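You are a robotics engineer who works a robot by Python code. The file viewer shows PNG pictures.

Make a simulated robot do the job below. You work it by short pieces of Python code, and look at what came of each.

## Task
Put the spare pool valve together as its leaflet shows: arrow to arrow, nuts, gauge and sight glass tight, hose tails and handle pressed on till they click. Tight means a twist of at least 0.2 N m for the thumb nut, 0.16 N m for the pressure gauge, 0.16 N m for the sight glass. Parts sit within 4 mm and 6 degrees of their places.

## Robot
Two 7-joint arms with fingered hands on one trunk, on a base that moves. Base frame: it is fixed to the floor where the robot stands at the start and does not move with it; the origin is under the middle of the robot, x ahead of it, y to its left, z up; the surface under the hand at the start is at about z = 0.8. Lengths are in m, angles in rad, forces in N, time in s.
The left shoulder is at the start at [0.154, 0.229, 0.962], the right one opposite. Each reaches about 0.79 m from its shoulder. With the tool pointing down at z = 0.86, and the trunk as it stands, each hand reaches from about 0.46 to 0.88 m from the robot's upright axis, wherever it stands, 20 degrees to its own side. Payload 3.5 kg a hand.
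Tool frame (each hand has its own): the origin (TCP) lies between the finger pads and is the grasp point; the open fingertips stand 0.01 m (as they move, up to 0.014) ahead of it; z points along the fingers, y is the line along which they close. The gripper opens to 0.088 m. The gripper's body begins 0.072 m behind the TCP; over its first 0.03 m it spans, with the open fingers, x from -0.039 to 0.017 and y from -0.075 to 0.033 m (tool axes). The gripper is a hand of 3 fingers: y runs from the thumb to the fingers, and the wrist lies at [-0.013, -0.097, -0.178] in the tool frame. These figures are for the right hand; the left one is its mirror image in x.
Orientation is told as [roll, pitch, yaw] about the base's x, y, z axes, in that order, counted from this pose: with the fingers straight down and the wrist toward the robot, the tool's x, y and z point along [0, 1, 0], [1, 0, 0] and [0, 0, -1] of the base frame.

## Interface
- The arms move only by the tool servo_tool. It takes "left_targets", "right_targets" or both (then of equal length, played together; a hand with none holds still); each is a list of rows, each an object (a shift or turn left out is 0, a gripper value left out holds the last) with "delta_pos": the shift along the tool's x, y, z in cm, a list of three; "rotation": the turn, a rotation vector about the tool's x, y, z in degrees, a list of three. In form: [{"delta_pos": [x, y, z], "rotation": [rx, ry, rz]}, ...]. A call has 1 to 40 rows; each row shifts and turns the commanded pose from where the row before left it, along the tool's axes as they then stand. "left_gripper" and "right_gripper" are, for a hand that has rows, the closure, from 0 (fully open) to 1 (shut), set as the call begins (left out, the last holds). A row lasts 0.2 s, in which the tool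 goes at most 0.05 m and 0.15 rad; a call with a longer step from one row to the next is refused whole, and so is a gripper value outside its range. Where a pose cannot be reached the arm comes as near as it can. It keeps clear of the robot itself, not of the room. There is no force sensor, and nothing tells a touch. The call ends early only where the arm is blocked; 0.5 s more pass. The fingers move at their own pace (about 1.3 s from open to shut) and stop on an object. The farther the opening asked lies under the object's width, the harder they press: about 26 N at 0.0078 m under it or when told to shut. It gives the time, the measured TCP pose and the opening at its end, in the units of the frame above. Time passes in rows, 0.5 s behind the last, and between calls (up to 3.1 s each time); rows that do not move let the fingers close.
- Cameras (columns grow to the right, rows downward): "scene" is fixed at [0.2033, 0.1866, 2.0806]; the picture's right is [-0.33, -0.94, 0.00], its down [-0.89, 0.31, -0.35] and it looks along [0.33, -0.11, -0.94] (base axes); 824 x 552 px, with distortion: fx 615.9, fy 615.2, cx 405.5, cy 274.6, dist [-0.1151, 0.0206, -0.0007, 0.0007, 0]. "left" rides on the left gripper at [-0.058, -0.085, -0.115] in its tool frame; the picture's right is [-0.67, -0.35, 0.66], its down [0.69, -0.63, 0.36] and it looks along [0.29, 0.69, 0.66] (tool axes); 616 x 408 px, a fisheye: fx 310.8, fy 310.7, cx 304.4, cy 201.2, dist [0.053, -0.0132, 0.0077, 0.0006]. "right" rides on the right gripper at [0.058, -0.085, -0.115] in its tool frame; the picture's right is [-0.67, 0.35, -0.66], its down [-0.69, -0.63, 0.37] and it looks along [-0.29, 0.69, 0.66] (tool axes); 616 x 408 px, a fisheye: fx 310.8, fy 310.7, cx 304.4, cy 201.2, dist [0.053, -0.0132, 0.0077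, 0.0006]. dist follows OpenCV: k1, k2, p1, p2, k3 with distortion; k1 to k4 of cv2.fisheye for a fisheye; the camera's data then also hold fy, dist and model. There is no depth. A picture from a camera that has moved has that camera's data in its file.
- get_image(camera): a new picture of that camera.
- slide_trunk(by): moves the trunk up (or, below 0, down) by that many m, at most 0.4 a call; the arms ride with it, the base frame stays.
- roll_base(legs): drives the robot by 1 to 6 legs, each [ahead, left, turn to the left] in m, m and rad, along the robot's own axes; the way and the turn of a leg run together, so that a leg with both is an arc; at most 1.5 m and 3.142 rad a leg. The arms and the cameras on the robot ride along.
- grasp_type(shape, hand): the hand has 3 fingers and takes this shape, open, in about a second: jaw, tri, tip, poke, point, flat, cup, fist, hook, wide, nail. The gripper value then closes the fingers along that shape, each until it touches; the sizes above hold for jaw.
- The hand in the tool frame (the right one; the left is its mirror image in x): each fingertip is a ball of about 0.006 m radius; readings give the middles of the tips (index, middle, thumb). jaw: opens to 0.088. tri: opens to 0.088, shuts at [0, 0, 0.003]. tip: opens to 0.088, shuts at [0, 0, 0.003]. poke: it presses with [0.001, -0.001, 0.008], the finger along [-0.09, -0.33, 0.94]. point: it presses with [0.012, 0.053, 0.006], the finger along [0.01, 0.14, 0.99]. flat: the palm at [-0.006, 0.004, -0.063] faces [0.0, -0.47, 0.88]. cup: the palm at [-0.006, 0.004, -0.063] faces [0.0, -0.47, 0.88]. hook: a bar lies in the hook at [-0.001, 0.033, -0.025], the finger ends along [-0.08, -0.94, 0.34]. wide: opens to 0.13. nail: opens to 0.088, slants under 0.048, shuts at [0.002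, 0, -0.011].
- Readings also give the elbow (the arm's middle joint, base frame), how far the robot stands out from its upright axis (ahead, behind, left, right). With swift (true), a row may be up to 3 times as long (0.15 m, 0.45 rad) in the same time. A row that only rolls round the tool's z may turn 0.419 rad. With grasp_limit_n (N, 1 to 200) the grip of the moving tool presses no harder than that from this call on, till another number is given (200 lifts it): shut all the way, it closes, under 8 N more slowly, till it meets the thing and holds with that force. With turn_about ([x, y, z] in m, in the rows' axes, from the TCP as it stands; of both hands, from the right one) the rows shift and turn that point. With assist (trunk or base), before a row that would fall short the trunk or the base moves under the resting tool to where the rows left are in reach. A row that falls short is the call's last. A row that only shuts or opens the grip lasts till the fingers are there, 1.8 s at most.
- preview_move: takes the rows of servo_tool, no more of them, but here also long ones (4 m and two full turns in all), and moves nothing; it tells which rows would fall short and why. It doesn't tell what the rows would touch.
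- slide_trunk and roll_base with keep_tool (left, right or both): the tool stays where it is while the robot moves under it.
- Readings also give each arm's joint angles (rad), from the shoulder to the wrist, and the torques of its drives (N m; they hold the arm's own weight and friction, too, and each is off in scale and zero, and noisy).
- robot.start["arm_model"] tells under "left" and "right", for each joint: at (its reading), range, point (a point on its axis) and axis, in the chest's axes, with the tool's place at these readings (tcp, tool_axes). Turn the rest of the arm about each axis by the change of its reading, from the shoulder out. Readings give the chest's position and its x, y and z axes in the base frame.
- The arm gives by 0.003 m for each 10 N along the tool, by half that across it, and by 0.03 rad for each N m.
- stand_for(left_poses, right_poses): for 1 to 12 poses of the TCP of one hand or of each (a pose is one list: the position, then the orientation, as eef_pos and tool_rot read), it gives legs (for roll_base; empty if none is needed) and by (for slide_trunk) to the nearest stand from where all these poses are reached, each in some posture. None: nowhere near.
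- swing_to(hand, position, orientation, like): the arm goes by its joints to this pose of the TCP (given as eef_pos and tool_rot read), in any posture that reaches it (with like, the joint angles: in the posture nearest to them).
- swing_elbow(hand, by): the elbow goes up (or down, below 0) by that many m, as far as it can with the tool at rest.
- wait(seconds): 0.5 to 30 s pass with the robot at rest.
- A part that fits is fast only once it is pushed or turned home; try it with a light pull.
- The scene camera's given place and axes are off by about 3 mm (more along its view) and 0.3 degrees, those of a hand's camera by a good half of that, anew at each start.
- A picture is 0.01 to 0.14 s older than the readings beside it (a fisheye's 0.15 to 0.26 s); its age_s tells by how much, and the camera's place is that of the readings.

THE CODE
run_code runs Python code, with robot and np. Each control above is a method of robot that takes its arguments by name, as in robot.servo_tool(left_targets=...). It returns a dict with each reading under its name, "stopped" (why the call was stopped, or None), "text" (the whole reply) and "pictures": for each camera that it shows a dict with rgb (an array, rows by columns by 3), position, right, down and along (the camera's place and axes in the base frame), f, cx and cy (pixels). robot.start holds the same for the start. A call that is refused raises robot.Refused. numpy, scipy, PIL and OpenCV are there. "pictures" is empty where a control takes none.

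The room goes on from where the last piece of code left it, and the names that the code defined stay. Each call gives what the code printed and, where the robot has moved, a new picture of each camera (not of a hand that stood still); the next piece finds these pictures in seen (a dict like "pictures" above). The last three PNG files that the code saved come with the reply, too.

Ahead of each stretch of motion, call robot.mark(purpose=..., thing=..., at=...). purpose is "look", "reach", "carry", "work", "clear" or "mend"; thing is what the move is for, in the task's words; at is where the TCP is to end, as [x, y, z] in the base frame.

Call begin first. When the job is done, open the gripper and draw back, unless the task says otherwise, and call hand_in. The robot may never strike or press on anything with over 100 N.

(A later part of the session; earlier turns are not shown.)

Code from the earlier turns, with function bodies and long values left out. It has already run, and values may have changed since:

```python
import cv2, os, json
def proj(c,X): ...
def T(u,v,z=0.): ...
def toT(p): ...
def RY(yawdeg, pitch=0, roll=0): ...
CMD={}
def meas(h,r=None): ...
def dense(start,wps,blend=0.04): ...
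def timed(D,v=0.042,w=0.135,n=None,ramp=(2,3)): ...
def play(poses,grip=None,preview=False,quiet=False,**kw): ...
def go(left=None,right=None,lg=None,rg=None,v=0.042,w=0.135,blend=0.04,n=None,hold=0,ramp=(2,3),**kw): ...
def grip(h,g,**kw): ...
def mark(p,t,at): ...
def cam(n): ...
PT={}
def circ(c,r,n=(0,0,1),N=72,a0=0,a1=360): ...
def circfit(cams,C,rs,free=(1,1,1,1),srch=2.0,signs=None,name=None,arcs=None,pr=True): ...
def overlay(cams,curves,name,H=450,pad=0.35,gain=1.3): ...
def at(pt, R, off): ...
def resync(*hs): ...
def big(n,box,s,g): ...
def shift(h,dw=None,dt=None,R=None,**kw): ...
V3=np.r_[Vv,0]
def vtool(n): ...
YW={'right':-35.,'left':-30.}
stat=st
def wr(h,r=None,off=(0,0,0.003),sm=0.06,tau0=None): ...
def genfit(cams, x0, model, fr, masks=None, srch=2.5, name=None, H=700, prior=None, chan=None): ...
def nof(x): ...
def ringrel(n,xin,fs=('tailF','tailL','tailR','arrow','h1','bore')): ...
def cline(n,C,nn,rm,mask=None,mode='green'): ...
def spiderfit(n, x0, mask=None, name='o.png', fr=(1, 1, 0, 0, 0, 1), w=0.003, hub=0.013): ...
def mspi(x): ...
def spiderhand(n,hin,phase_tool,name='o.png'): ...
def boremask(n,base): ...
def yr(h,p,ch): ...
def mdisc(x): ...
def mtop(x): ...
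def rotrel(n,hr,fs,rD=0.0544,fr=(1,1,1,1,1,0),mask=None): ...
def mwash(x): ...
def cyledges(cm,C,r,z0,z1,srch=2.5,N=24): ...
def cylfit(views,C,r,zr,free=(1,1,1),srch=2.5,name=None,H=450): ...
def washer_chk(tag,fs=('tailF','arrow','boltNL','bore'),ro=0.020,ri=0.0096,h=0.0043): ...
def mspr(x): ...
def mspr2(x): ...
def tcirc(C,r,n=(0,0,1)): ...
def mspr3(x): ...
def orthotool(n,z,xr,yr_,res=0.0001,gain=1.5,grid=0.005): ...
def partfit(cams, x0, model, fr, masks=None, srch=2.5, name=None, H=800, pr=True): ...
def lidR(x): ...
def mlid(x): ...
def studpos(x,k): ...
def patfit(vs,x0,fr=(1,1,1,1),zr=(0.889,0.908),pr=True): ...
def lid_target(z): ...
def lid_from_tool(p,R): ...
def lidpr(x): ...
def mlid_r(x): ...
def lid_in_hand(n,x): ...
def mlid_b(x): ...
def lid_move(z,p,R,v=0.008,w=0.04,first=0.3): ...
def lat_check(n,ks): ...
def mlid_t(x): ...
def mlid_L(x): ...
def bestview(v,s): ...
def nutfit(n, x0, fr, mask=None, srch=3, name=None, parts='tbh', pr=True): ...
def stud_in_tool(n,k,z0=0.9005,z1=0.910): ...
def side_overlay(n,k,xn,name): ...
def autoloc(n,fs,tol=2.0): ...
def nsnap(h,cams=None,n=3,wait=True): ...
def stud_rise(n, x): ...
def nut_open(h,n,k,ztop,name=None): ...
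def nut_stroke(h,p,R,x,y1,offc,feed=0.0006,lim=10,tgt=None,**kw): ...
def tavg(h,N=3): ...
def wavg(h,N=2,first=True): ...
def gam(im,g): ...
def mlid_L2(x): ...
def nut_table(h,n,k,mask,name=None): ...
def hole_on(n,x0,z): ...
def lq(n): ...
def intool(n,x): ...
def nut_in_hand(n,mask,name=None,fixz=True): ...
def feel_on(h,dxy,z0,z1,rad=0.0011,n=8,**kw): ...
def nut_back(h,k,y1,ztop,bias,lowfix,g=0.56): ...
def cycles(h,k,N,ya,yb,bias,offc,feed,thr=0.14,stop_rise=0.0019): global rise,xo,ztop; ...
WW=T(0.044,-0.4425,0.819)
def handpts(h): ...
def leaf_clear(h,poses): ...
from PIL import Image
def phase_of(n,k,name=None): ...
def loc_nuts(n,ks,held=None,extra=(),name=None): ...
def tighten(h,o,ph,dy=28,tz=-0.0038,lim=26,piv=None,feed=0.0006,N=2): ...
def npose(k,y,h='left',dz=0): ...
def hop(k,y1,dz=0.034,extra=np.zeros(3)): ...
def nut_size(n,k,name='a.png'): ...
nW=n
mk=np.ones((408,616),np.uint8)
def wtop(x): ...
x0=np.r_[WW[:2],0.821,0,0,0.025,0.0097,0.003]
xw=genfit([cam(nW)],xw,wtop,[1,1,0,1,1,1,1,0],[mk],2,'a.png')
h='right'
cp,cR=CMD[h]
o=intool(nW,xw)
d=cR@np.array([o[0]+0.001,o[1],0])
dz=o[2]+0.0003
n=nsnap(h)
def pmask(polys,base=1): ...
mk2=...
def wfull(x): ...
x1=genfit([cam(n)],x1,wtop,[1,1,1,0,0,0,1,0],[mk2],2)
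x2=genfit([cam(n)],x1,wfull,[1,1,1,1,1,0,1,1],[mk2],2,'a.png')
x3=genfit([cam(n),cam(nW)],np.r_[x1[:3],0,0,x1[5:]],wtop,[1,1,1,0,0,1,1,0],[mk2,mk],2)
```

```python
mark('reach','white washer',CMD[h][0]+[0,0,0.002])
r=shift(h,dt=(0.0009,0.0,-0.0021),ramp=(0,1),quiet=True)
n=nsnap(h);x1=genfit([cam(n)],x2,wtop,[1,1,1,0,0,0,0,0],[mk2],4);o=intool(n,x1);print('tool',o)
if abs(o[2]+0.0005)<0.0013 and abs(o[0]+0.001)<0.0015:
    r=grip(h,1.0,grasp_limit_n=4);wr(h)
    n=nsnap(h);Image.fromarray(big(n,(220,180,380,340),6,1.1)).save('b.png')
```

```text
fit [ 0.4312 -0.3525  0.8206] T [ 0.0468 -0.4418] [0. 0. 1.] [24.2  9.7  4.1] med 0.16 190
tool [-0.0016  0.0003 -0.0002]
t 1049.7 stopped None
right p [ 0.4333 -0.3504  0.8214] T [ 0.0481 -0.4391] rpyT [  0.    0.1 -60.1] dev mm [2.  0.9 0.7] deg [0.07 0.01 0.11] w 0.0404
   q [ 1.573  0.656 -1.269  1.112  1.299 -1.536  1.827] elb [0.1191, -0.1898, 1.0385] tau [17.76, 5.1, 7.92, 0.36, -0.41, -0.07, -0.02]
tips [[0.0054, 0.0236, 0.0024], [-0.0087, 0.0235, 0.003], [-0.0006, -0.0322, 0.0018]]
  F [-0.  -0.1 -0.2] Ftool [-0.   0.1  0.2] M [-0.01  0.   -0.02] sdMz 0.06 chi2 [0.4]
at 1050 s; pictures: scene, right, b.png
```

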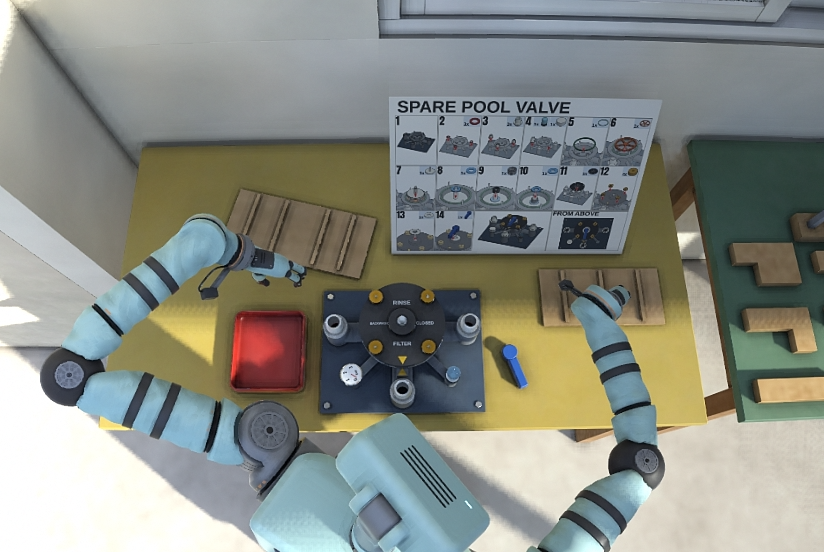

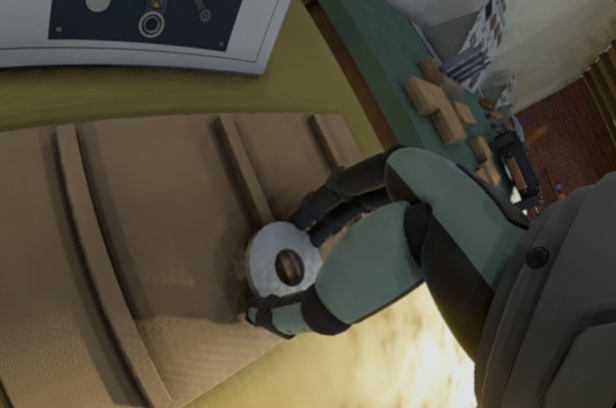

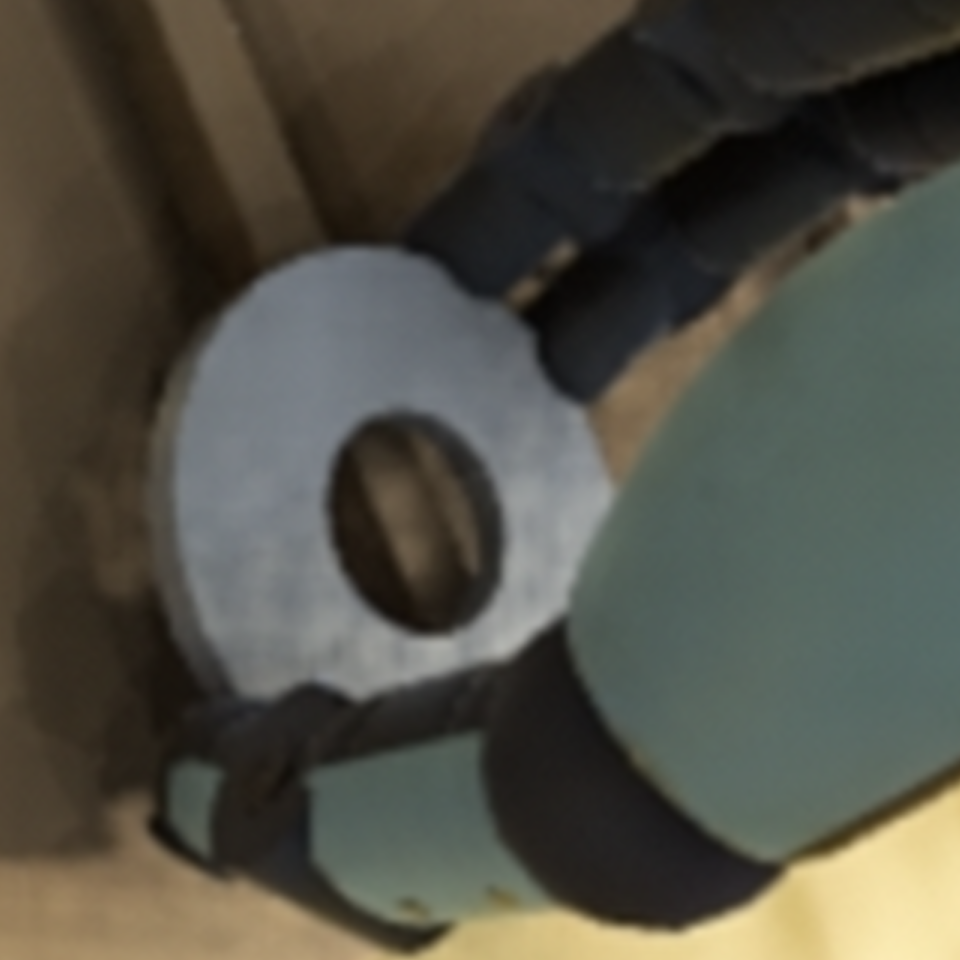

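```python
mk3=pmask([[(256,296),(272,292),(304,288),(313,281),(320,258),(360,210),(400,340),(236,345)],[(286,222),(286,195),(340,180),(340,250),(317,249),(307,238),(300,231)]])
x4=genfit([cam(n)],x1+np.r_[RY(-60)@[0,-0.004,0],0,0,0,0,0],wtop,[1,1,0,0,0,0,0,0],[mk3],4)
x4=genfit([cam(n)],x4,wfull,[1,1,1,1,1,0,0,0],[mk3],2);oW=intool(n,x4);print('tool',oW)
ims=[]
for v_ in ['L273','L250','L271','L245','R258','R259']:
    cm=cam(v_);uv=proj(cm,T(-0.005,-0.0028,0.922));px=np.linalg.norm(T(-0.005,-0.0028,0.922)-cm['position'])/cm['f'];hw=0.019/px
    ims.append(cv2.resize(big(v_,(uv[0]-hw,uv[1]-hw,uv[0]+hw,uv[1]+hw),460/(2*hw),1.3),(460,460)))
Image.fromarray(np.vstack([np.hstack(ims[:3]),np.hstack(ims[3:])])).save('a.png')
```

```text
fit [ 0.4302 -0.349   0.8206] T [ 0.0448 -0.4388] [0. 0. 1.] [24.2  9.7  4.1] med 0.19 165
fit [ 0.4305 -0.3484  0.8213] T [ 0.0448 -0.4381] [-0.022 -0.011  1.   ] [24.2  9.7  4.1] med 0.13 189
tool [-0.0015 -0.0038 -0.0009]
at 1050 s; pictures: a.png
```

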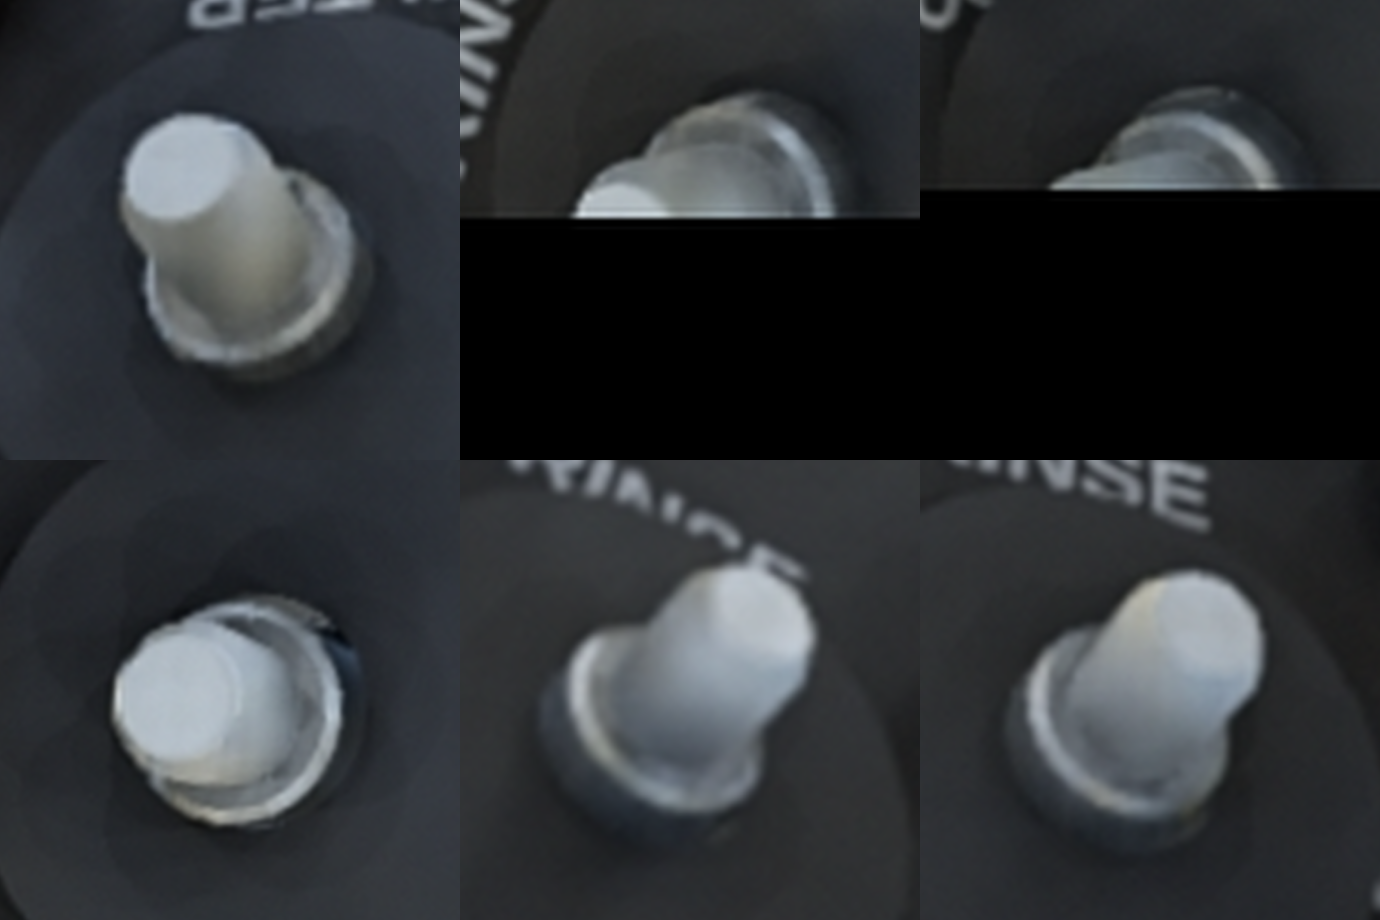

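```python
vs=['L273','L275','L276','L283','R258'];cams=[cam(v_) for v_ in vs]
Cs=T(-0.005,-0.0028,0)
xh=circfit(cams,Cs+[0,0,0.9135],[0.0271],srch=2)
xt=circfit(cams,Cs+[0,0,0.9325],[0.0046],srch=2,signs=[-1])
up=np.array([0,0,1.])
def mstem(x):
    c_=np.r_[x[:2],0]
    return [(c_+[0,0,x[2]],up,x[3],-1,-100,100),(c_+[0,0,0.9135],up,x[4],0,-60,60)]
xs_=partfit(cams,[Cs[0],Cs[1],0.9172,0.0088,0.009],mstem,[1,1,1,1,0],srch=2);print(toT(np.r_[xs_[:3]]),xs_[3:])
cs=[circ(xt[:3],xt[3],N=16),circ(xs_[:3],xs_[3],N=28),circ(np.r_[xs_[:2],xh[2]],0.009,N=28),circ(np.r_[xt[:2],xt[2]-0.003],0.0064,N=20)]
overlay([cams[0],cams[2],cams[4]],cs,'a.png',600,0.2,1.3)
```

```text
c [0.5225 0.0798 0.9138] T [-0.0053 -0.0031] r [27.1] med 0.21 315
c [0.5233 0.0796 0.9325] T [-0.0045 -0.003 ] r [4.6] med 0.29 328
med 0.2 [(0, 24, 0.16), (1, 13, 0.35), (0, 25, 0.14), (1, 15, 0.18), (0, 25, 0.17), (1, 11, 0.48), (0, 25, 0.12), (1, 15, 0.29), (0, 25, 0.13), (1, 6, 1.08)]
[-0.0045 -0.0029  0.9176] [0.0091 0.009 ]
at 1050 s; pictures: a.png
```

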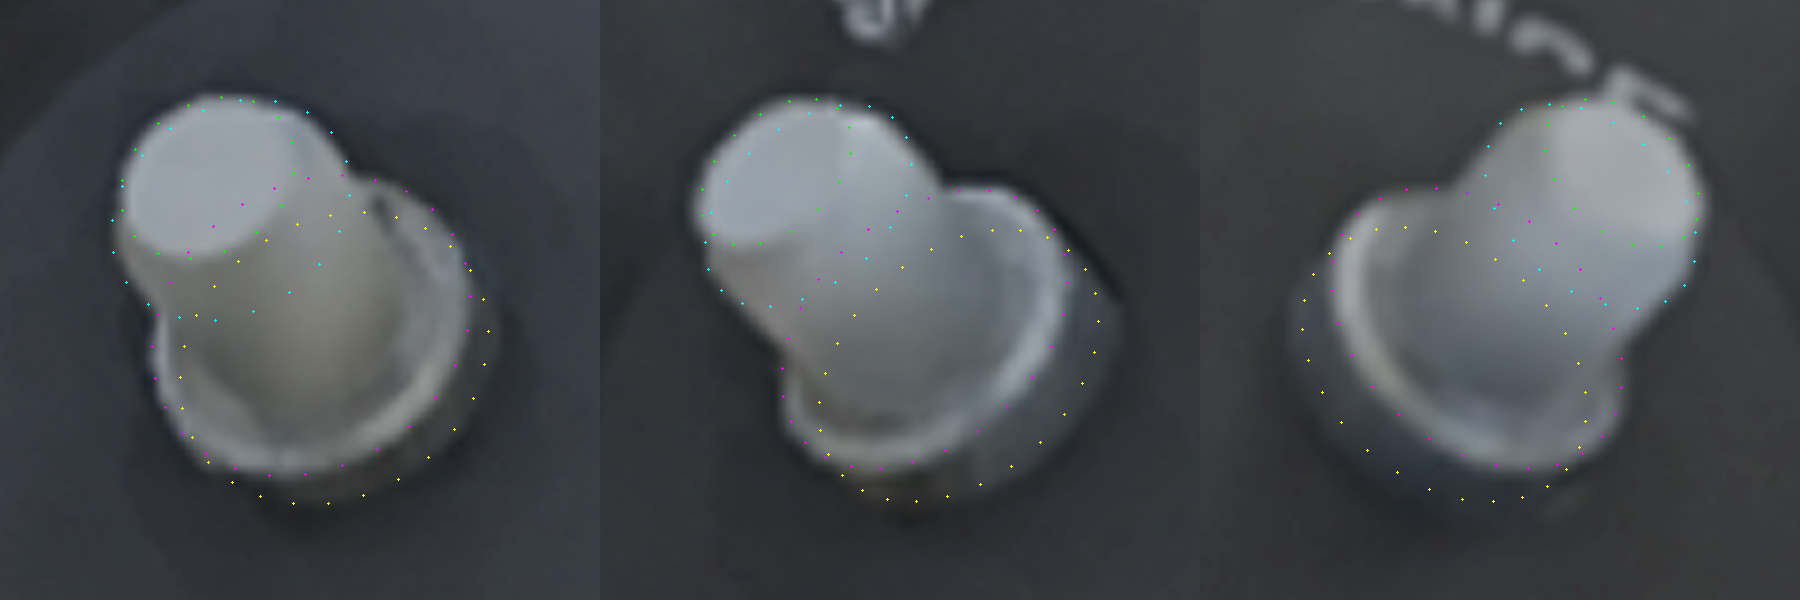

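```python
PT['stemtop']=xt[:3].copy();STM=np.r_[(xt[:2]+xs_[:2])/2,0]
resync(h);cp,cR=CMD[h];y1=20;ph=at(STM+[0,0,0.949],RY(y1),oW)
P=[(cp+[0,0,z_],cR) for z_ in(0.003,0.009,0.018)]
P+=timed(dense(P[-1],[(cp+[0,0,0.06],RY(-55)),(T(0.01,-0.25,0.955),RY(-20)),(ph+[0,0,0.012]-0.04*V3,RY(12)),(ph,RY(y1))],0.04),0.036,0.11,None,(1,4))
r=play({h:P},preview=True);print(leaf_clear(h,P),[toT(p_).round(3).tolist() for p_,_ in P[-9:]])
if 'every row' in r['text']:
    mark('carry','white washer',ph);r=play({h:P});YW[h]=y1;stat(h)
    n=nsnap(h,'RL');Image.fromarray(big(n,(200,180,360,340),6,1.1)).save('b.png')
```

```text
20 rows: every row is in reach
right fingertips at the last pose, as now bent (base frame): [[0.549, 0.087, 0.945], [0.55, 0.073, 0.945], [0.495, 0.081, 0.945]]
(np.float64(0.101), 0, 3) [[0.007, -0.202, 0.956], [0.006, -0.167, 0.957], [0.004, -0.133, 0.958], [0.002, -0.099, 0.959], [-0.0, -0.065, 0.959], [-0.001, -0.038, 0.957], [-0.001, -0.018, 0.953], [-0.001, -0.006, 0.95], [-0.001, -0.0, 0.948]]
t 1054.7 stopped None
right p [0.5266 0.0807 0.9483] T [-0.0017 -0.0009] rpyT [ 0.  -0.1 20. ] dev mm [-0.5 -0.5  0.2] deg [ 0.   -0.11  0.02] w 0.0402
   q [ 1.827  0.33  -1.127  1.709  1.562 -1.522  1.311] elb [0.2174, -0.1249, 1.0869] tau [14.95, 3.51, 9.87, -0.06, -0.3, 0.01, -0.02]
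yaw 20 tau [14.95, 3.51, 9.87, -0.06, -0.3, 0.01, -0.02] dev [-0.5 -0.5  0.2] tips [[4.7, 22.9], [-8.7, 23.5], [0.1, -31.0]]
at 1055 s; pictures: scene, right, b.png
```

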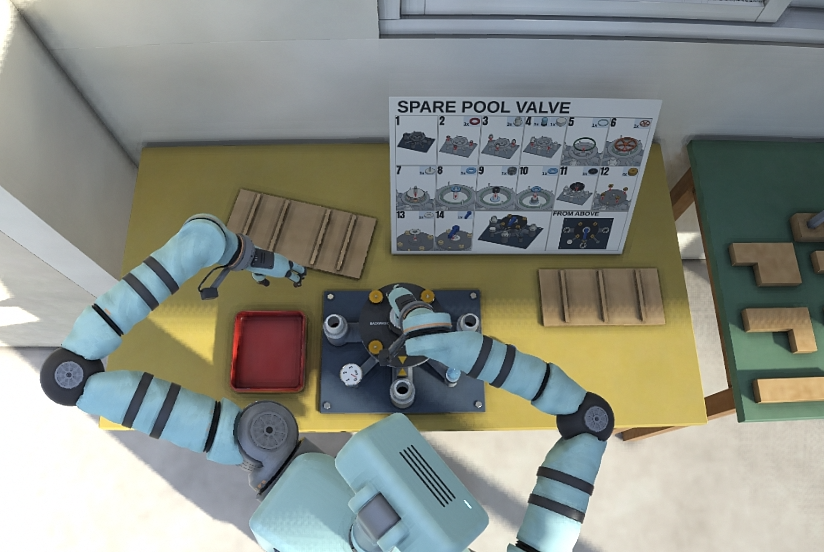

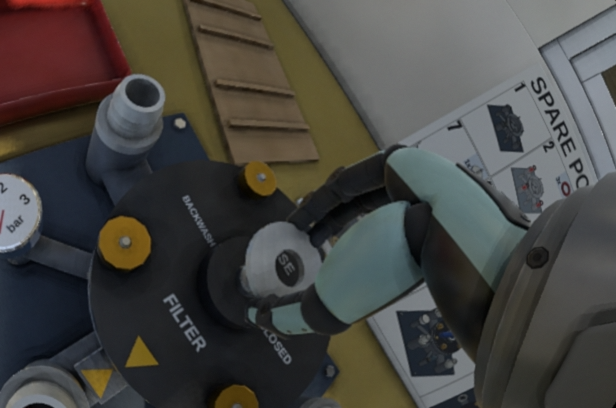

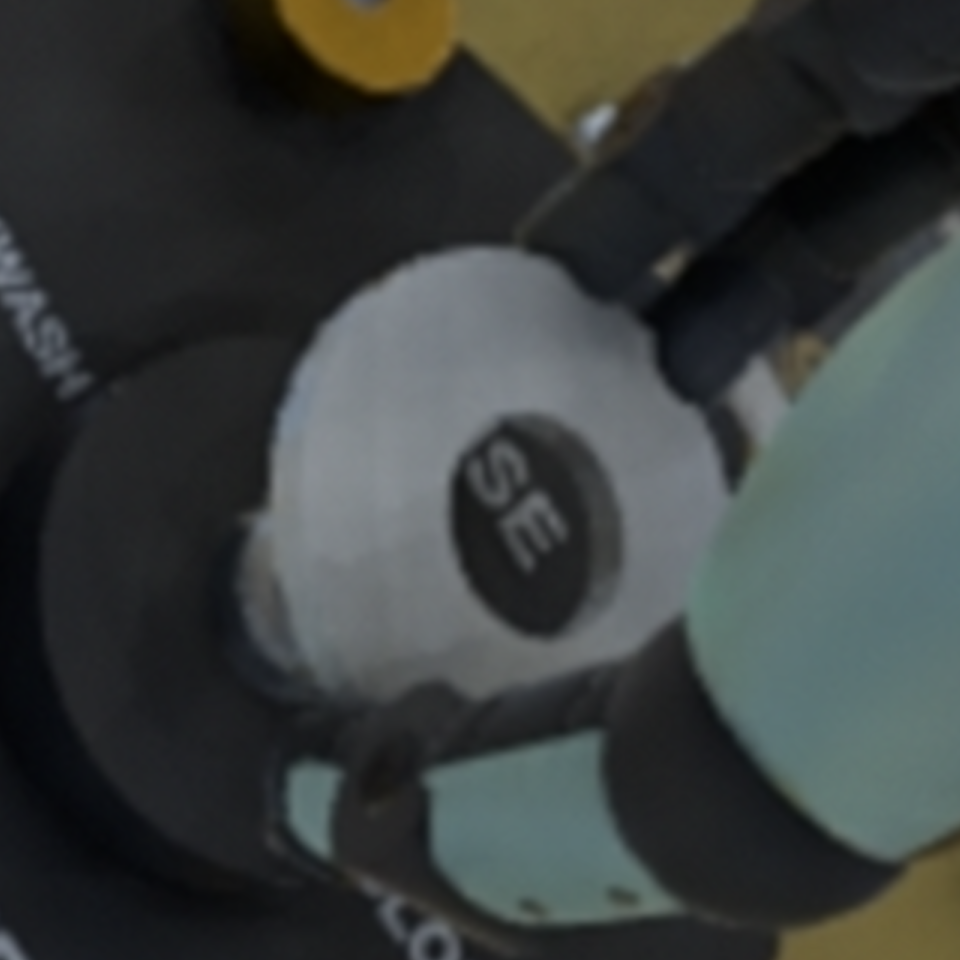

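```python
p,R,X=loc_nuts(n,['NL','FL'],None,extra=['tailL','boltFL','boltFR'])
def wsil(x):
    ro,ri,hh=x[5:8];return x[:3],nof(x),[(0,ro,-1,100,260),(0,ri,1,-80,80),(-hh,ro,-1,-70,70),(-hh,ri,1,115,245)]
x5=np.r_[p+R@oW,0,0,0.0242,0.0097,0.0041]
x5=genfit([cam(n)],x5,wsil,[1,1,1,1,1,0,0,0],[mk3],2,'a.png');o5=intool(n,x5);print('washer tool',o5,'stem tool',R.T@(STM+[0,0,0.9176]-p))
```

```text
R290 corr [-0.3 -1.8  0. ] [ 0.02 -0.09  0.05] {'nNL': 0.3, 'nFL': 0.8, 'tailL': 0.4, 'boltFL': 0.7, 'boltFR': 0.3}
  tool [0.5276 0.0802 0.9487] [-0.0006 -0.001 ]
R290 corr [-0.3 -1.8  0. ] [ 0.02 -0.09  0.05] {'nNL': 0.3, 'nFL': 0.8, 'tailL': 0.4, 'boltFL': 0.8, 'boltFR': 0.3}
  tool [0.5276 0.0802 0.9487] [-0.0006 -0.001 ]
nut top T [-0.0564  0.0492  0.9127] tool [ 0.0662 -0.0354  0.0362] n tool [ 0.002 -0.001 -1.   ] [13.1  3.1  9.4] phase 8.0 (from tool y 6.8) contrast 127 med 0.17 180
nut top T [0.0464 0.0486 0.9127] tool [0.0306 0.0611 0.036 ] n tool [ 0.002 -0.001 -1.   ] [13.1  3.1  9.4] phase 28.5 (from tool y -2.7) contrast 47 med 0.22 159
fit [0.5237 0.0785 0.9496] T [-0.0037 -0.0039] [-0.002 -0.052  0.999] [24.2  9.7  4.1] med 0.17 124
washer tool [-0.0017 -0.0039 -0.0008] stem tool [-0.0006 -0.0043  0.0311]
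at 1055 s; pictures: a.png
```

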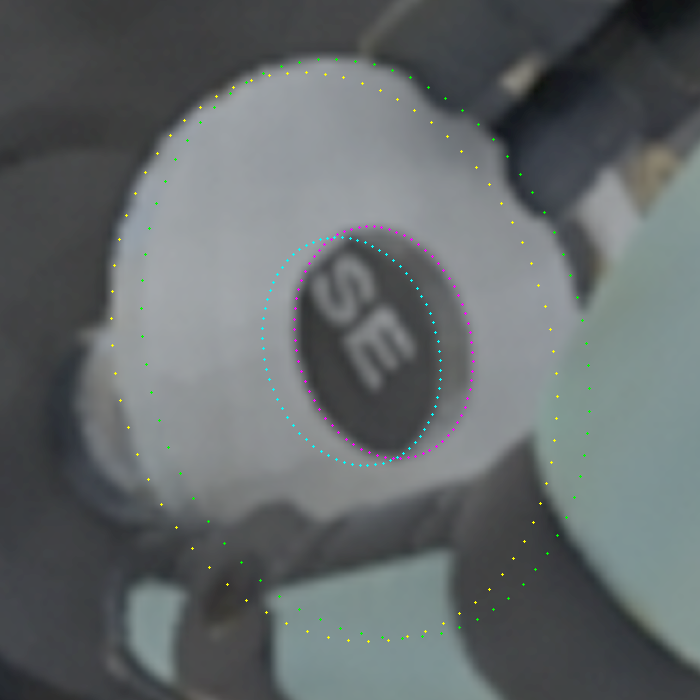

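```python
resync(h);cp,cR=CMD[h];d=cR@np.array([0.001,-0.0004,0]);d[2]=0;dz=p[2]-0.9250
mark('carry','white washer',cp+d-[0,0,dz])
r=go(right=[(cp+d-[0,0,0.006],cR),(cp+d-[0,0,dz],cR)],v=0.009,blend=0.003,ramp=(1,2));wr(h)
n=nsnap(h,'RL');Image.fromarray(big(n,(200,180,360,340),6,1.3)).save('b.png')
p,R,X=loc_nuts(n,['NL','FL'],None,extra=['tailL','boltFL'])
x5=np.r_[p+R@o5,0,0,0.0242,0.0097,0.0041]
def wsil2(x):
    ro,ri,hh=x[5:8];return x[:3],nof(x),[(0,ro,-1,100,260),(0,ri,1,-60,60),(-hh,ro,-1,-70,70)]
x5=genfit([cam(n)],x5,wsil2,[1,1,0,0,0,0,0,0],[mk3],2,'a.png');print('washer tool',intool(n,x5),'stem tool',R.T@(STM+[0,0,0.9176]-p))
```

```text
t 1056.4 stopped None
right p [0.5258 0.0829 0.9237] T [-0.0032  0.0009] rpyT [ 0.   0.  19.9] dev mm [-0.4  2.2 -0.7] deg [-0.01  0.   -0.04] w 0.0402
   q [ 1.784  0.318 -1.161  1.723  1.499 -1.497  1.321] elb [0.2197, -0.1249, 1.0737] tau [14.06, 3.27, 9.5, 0.06, -0.32, 0.06, -0.04]
  F [ 0.2  0.1 -0.1] Ftool [0.1 0.2 0.1] M [-0.01  0.    0.  ] sdMz 0.06 chi2 [2.]
R291 corr [ 0.7  0.3 -0.5] [-0.09 -0.01 -0.04] {'nNL': 0.2, 'nFL': 0.5, 'tailL': 0.6, 'boltFL': 1.0}
  tool [0.5257 0.0824 0.9244] [-0.0031  0.0005]
R291 corr [ 0.7  0.3 -0.5] [-0.09 -0.01 -0.05] {'nNL': 0.3, 'nFL': 0.5, 'tailL': 0.6, 'boltFL': 1.0}
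  tool [0.5257 0.0824 0.9244] [-0.0031  0.0005]
nut top T [-0.0565  0.0492  0.9127] tool [ 0.064  -0.0336  0.0117] n tool [-0.    -0.001 -1.   ] [13.1  3.1  9.4] phase 8.5 (from tool y 7.3) contrast 138 med 0.23 180
nut top T [0.0467 0.0486 0.9127] tool [0.0284 0.0633 0.0116] n tool [-0.    -0.001 -1.   ] [13.1  3.1  9.4] phase 29.5 (from tool y -1.7) contrast 33 med 0.34 169
fit [0.5218 0.0804 0.9253] T [-0.0061 -0.0027] [0. 0. 1.] [24.2  9.7  4.1] med 0.19 76
washer tool [-0.002  -0.0039 -0.0008] stem tool [-0.0027 -0.0025  0.0068]
at 1057 s; pictures: scene, right, b.png, a.png
```

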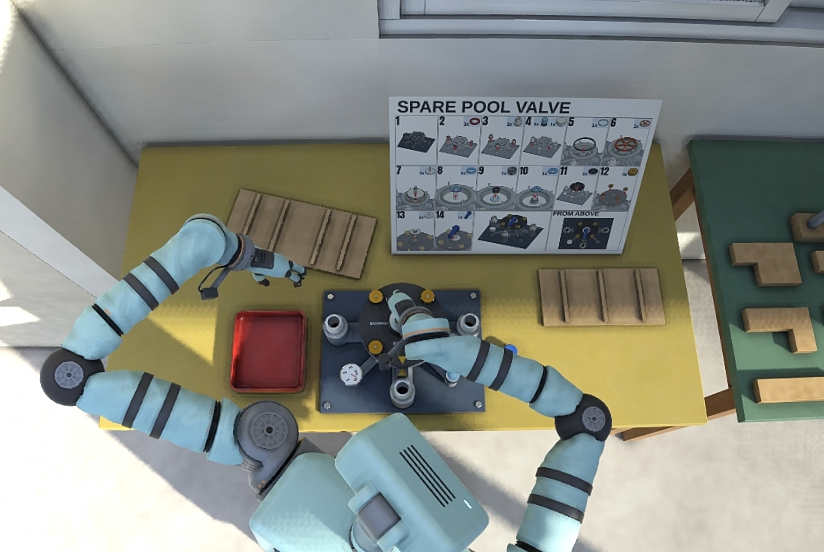

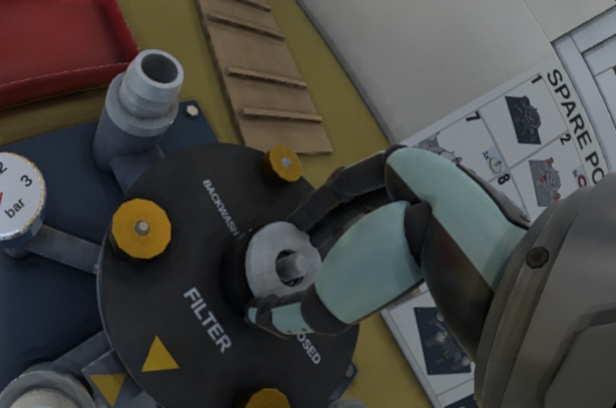

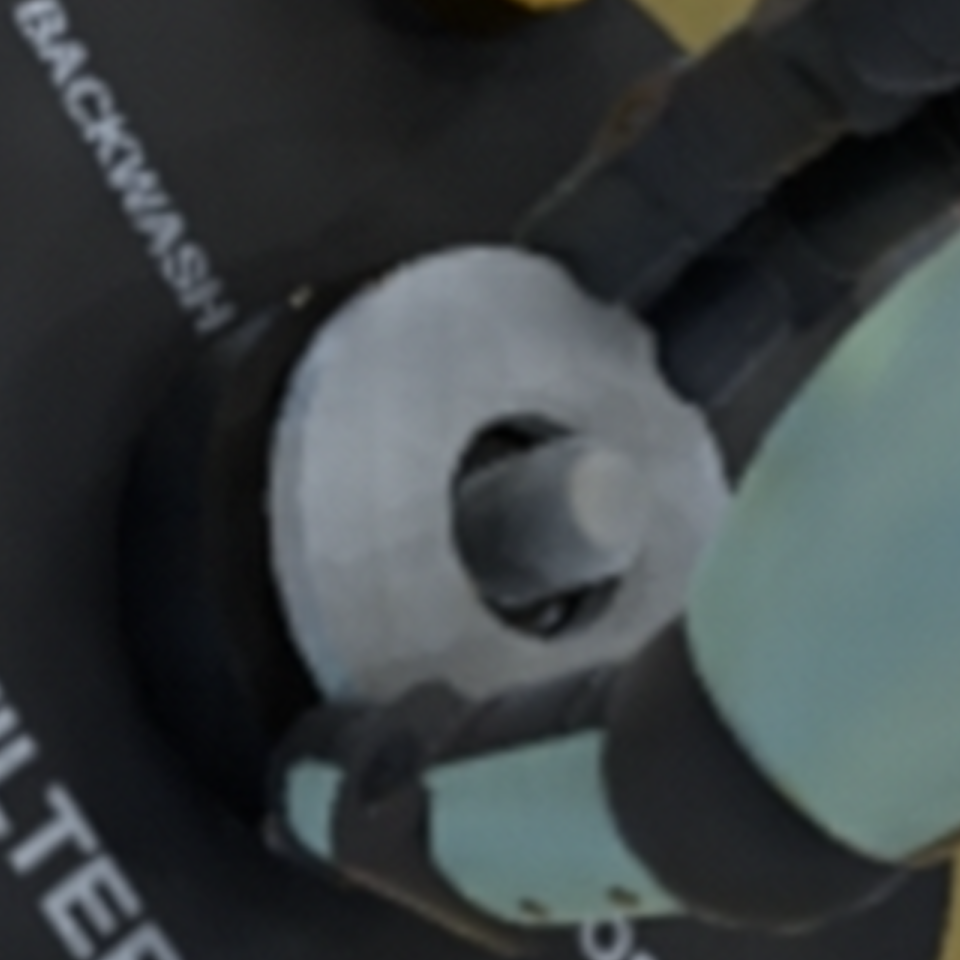

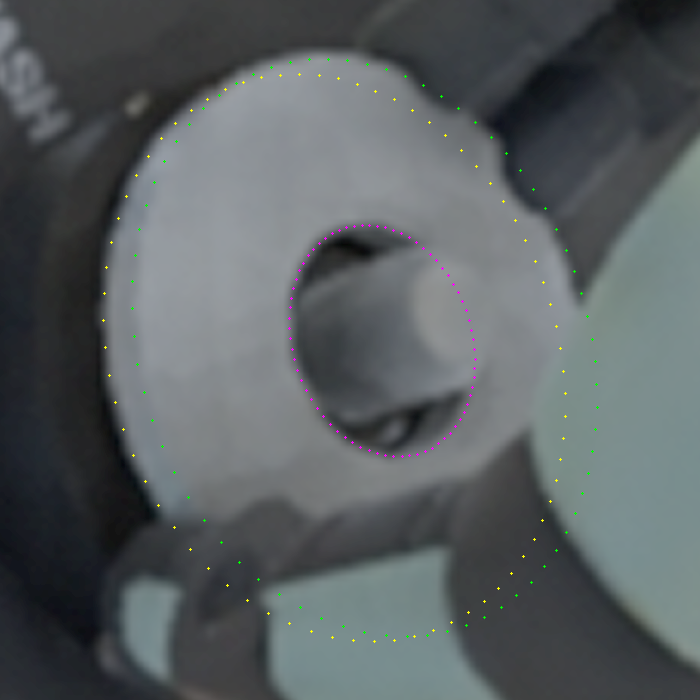

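```python
resync(h);cp,cR=CMD[h];d=cR@np.array([-0.0009,0.0014,0]);d[2]=0
P=[(cp+d,cR),(cp+d-[0,0,0.001],cR),(cp+d-[0,0,0.0021],cR)]
mark('carry','white washer',P[-1][0]);r=play({h:P});wr(h)
n=nsnap(h,'R');Image.fromarray(big(n,(200,180,360,340),6,1.3)).save('b.png')
p,R,X=loc_nuts(n,['NL','FL'],None,extra=['tailL','boltFL'])
x5=genfit([cam(n)],np.r_[p+R@o5,0,0,0.0242,0.0097,0.0041],wsil2,[1,1,0,0,0,0,0,0],[mk3],2);print('washer tool',intool(n,x5),'stem tool',R.T@(STM+[0,0,0.9176]-p))
overlay([cam(n)],[circ(x5[:3],0.0097,N=30),circ(STM+[0,0,0.9325],0.0046,N=16),circ(STM+[0,0,x5[2]],0.0065,N=16),circ(STM+[0,0,0.9138],0.0271,N=60)],'a.png',900,0.05,1.6)
```

```text
t 1057.8 stopped None
right p [0.5272 0.0822 0.9223] T [-0.0016  0.0007] rpyT [ 0.1 -0.2 20. ] dev mm [-0.2  0.1  0.5] deg [ 0.01 -0.11  0.05] w 0.0402
   q [ 1.778  0.314 -1.162  1.714  1.494 -1.492  1.312] elb [0.2165, -0.125, 1.0712] tau [13.93, 3.71, 9.37, 0.3, -0.38, 0.12, -0.01]
  F [ 0.4  0.1 -0.2] Ftool [0.1 0.4 0.2] M [-0.   -0.01 -0.02] sdMz 0.06 chi2 [0.6]
R292 corr [-0.1 -0.7  0. ] [-0.05 -0.03 -0.06] {'nNL': 0.2, 'nFL': 0.7, 'tailL': 0.6, 'boltFL': 0.6}
  tool [0.5273 0.0814 0.9224] [-0.0013 -0.    ]
R292 corr [-0.1 -0.7 -0. ] [-0.05 -0.03 -0.06] {'nNL': 0.2, 'nFL': 0.7, 'tailL': 0.6, 'boltFL': 0.6}
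  tool [0.5273 0.0814 0.9224] [-0.0013 -0.    ]
nut top T [-0.0565  0.0492  0.9127] tool [ 0.0651 -0.0352  0.0098] n tool [-0.001 -0.003 -1.   ] [13.1  3.1  9.4] phase 9.0 (from tool y 7.8) contrast 130 med 0.25 177
nut top T [0.0466 0.0485 0.9127] tool [0.0294 0.0616 0.0095] n tool [-0.001 -0.003 -1.   ] [13.1  3.1  9.4] phase 23.5 (from tool y -7.7) contrast 52 med 0.27 175
fit [0.5234 0.0794 0.9233] T [-0.0043 -0.0032] [0. 0. 1.] [24.2  9.7  4.1] med 0.27 75
washer tool [-0.002  -0.0039 -0.0008] stem tool [-0.0017 -0.004   0.0049]
at 1058 s; pictures: scene, b.png, a.png
```

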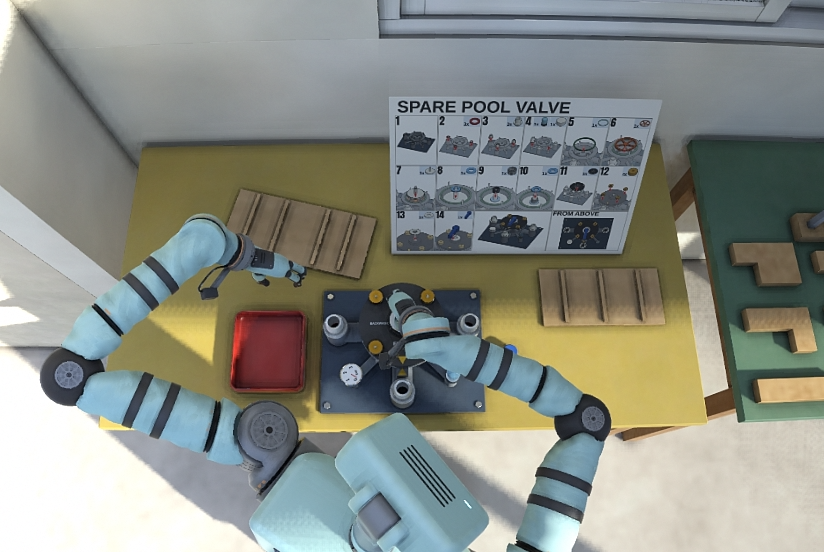

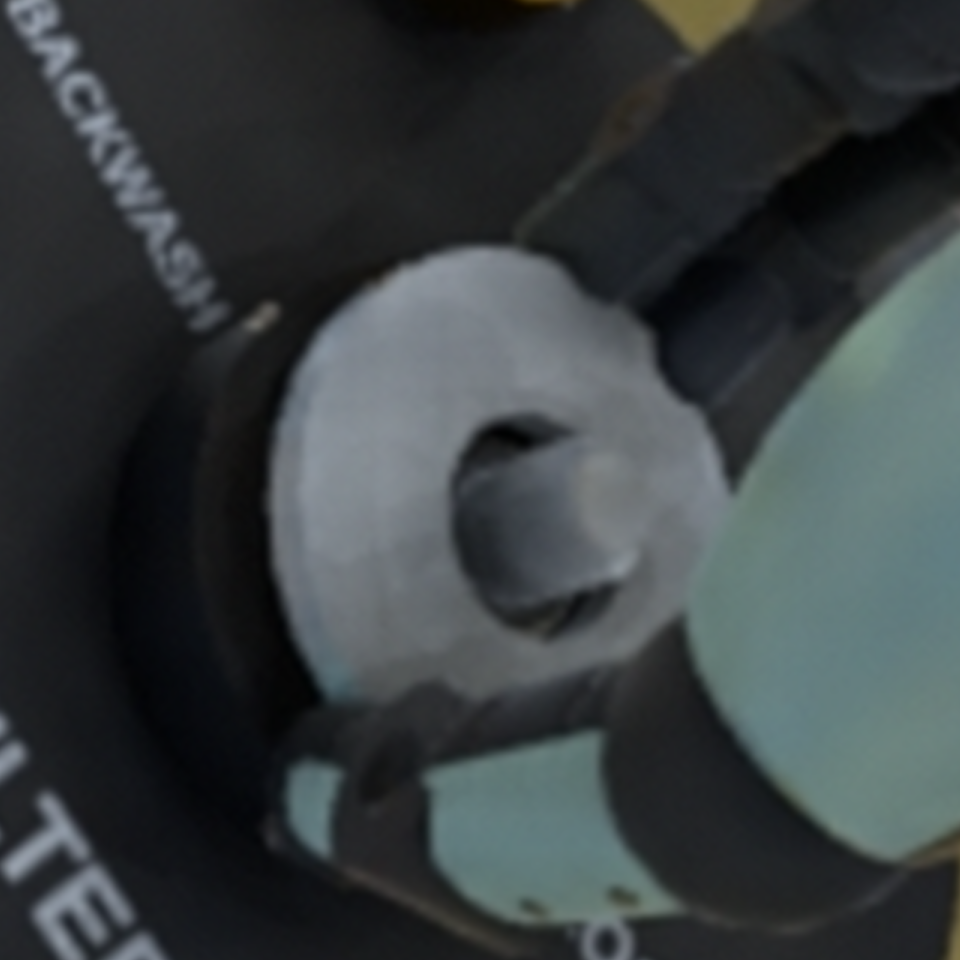

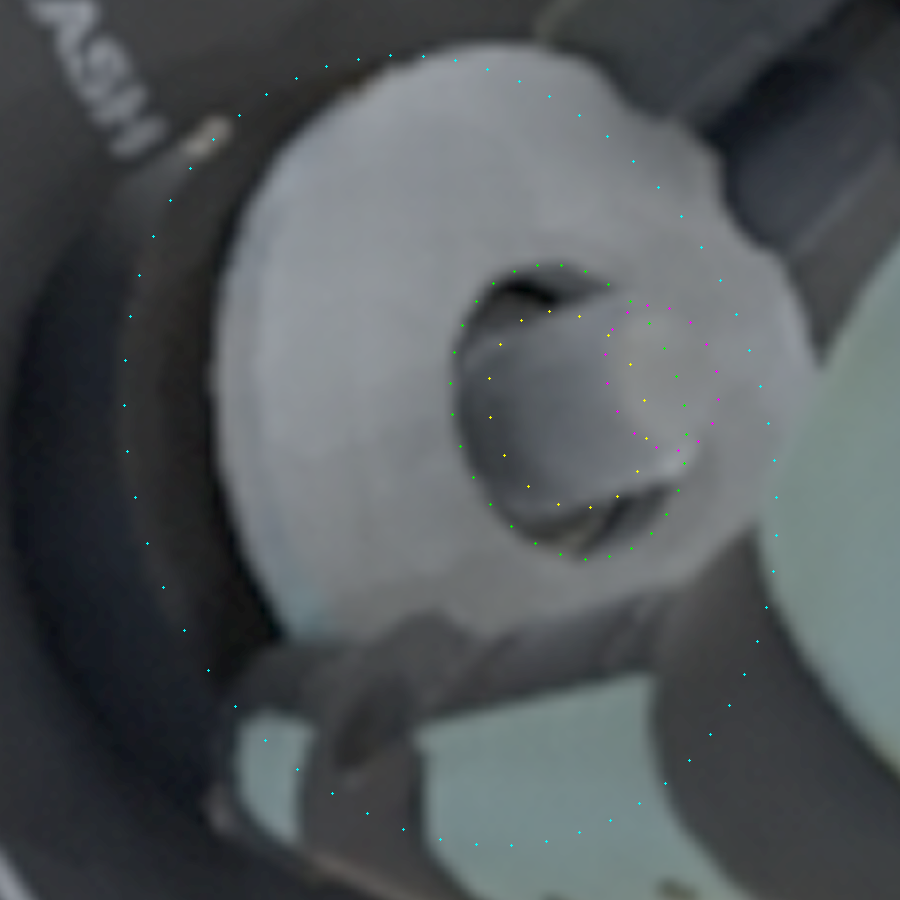

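```python
mark('carry','white washer',CMD[h][0]);r=grip(h,0.36)
n=nsnap(h,'RL');Image.fromarray(big(n,(200,180,360,340),6,1.3)).save('b.png')
p,R,X=loc_nuts(n,['NL','FL'],None,extra=['tailL','boltFL'])
mk4=pmask([[(250,312),(272,300),(304,288),(313,281),(320,258),(360,210),(400,340),(236,345)]])
x6=genfit([cam(n)],np.r_[STM[:2],0.9179,0,0,0.0242,0.0097,0.0041],wsil2,[1,1,1,1,1,0,0,0],[mk4],3,'a.png');print(x6[2])
```

```text
t 1059.4 stopped None
right p [0.5272 0.0823 0.9224] T [-0.0016  0.0008] rpyT [ 0.1 -0.2 20. ] dev mm [-0.2  0.2  0.6] deg [ 0.01 -0.11  0.05] w 0.0565
   q [ 1.778  0.314 -1.162  1.716  1.492 -1.492  1.312] elb [0.2185, -0.1257, 1.0712] tau [14.0, 3.8, 9.48, 0.29, -0.33, 0.08, -0.03]
tips [[0.0045, 0.0322, 0.0019], [-0.009, 0.0341, 0.003], [-0.0004, -0.0358, 0.0038]]
R293 corr [-0.2 -0.7  0. ] [-0.07 -0.01 -0.05] {'nNL': 0.2, 'nFL': 0.7, 'tailL': 0.5, 'boltFL': 0.6}
  tool [0.5272 0.0814 0.9225] [-0.0013 -0.    ]
R293 corr [-0.2 -0.7  0. ] [-0.07 -0.01 -0.06] {'nNL': 0.2, 'nFL': 0.7, 'tailL': 0.5, 'boltFL': 0.6}
  tool [0.5272 0.0814 0.9225] [-0.0013 -0.    ]
nut top T [-0.0565  0.0492  0.9127] tool [ 0.0651 -0.0352  0.0099] n tool [-0.001 -0.003 -1.   ] [13.1  3.1  9.4] phase 8.5 (from tool y 7.4) contrast 125 med 0.27 177
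nut top T [0.0466 0.0485 0.9127] tool [0.0294 0.0616 0.0096] n tool [-0.001 -0.003 -1.   ] [13.1  3.1  9.4] phase 24.5 (from tool y -6.6) contrast 48 med 0.26 176
fit [0.5241 0.0794 0.9162] T [-0.0036 -0.0029] [-0.02 -0.    1.  ] [24.2  9.7  4.1] med 0.15 104
0.9162040310254357
at 1060 s; pictures: scene, right, b.png, a.png
```

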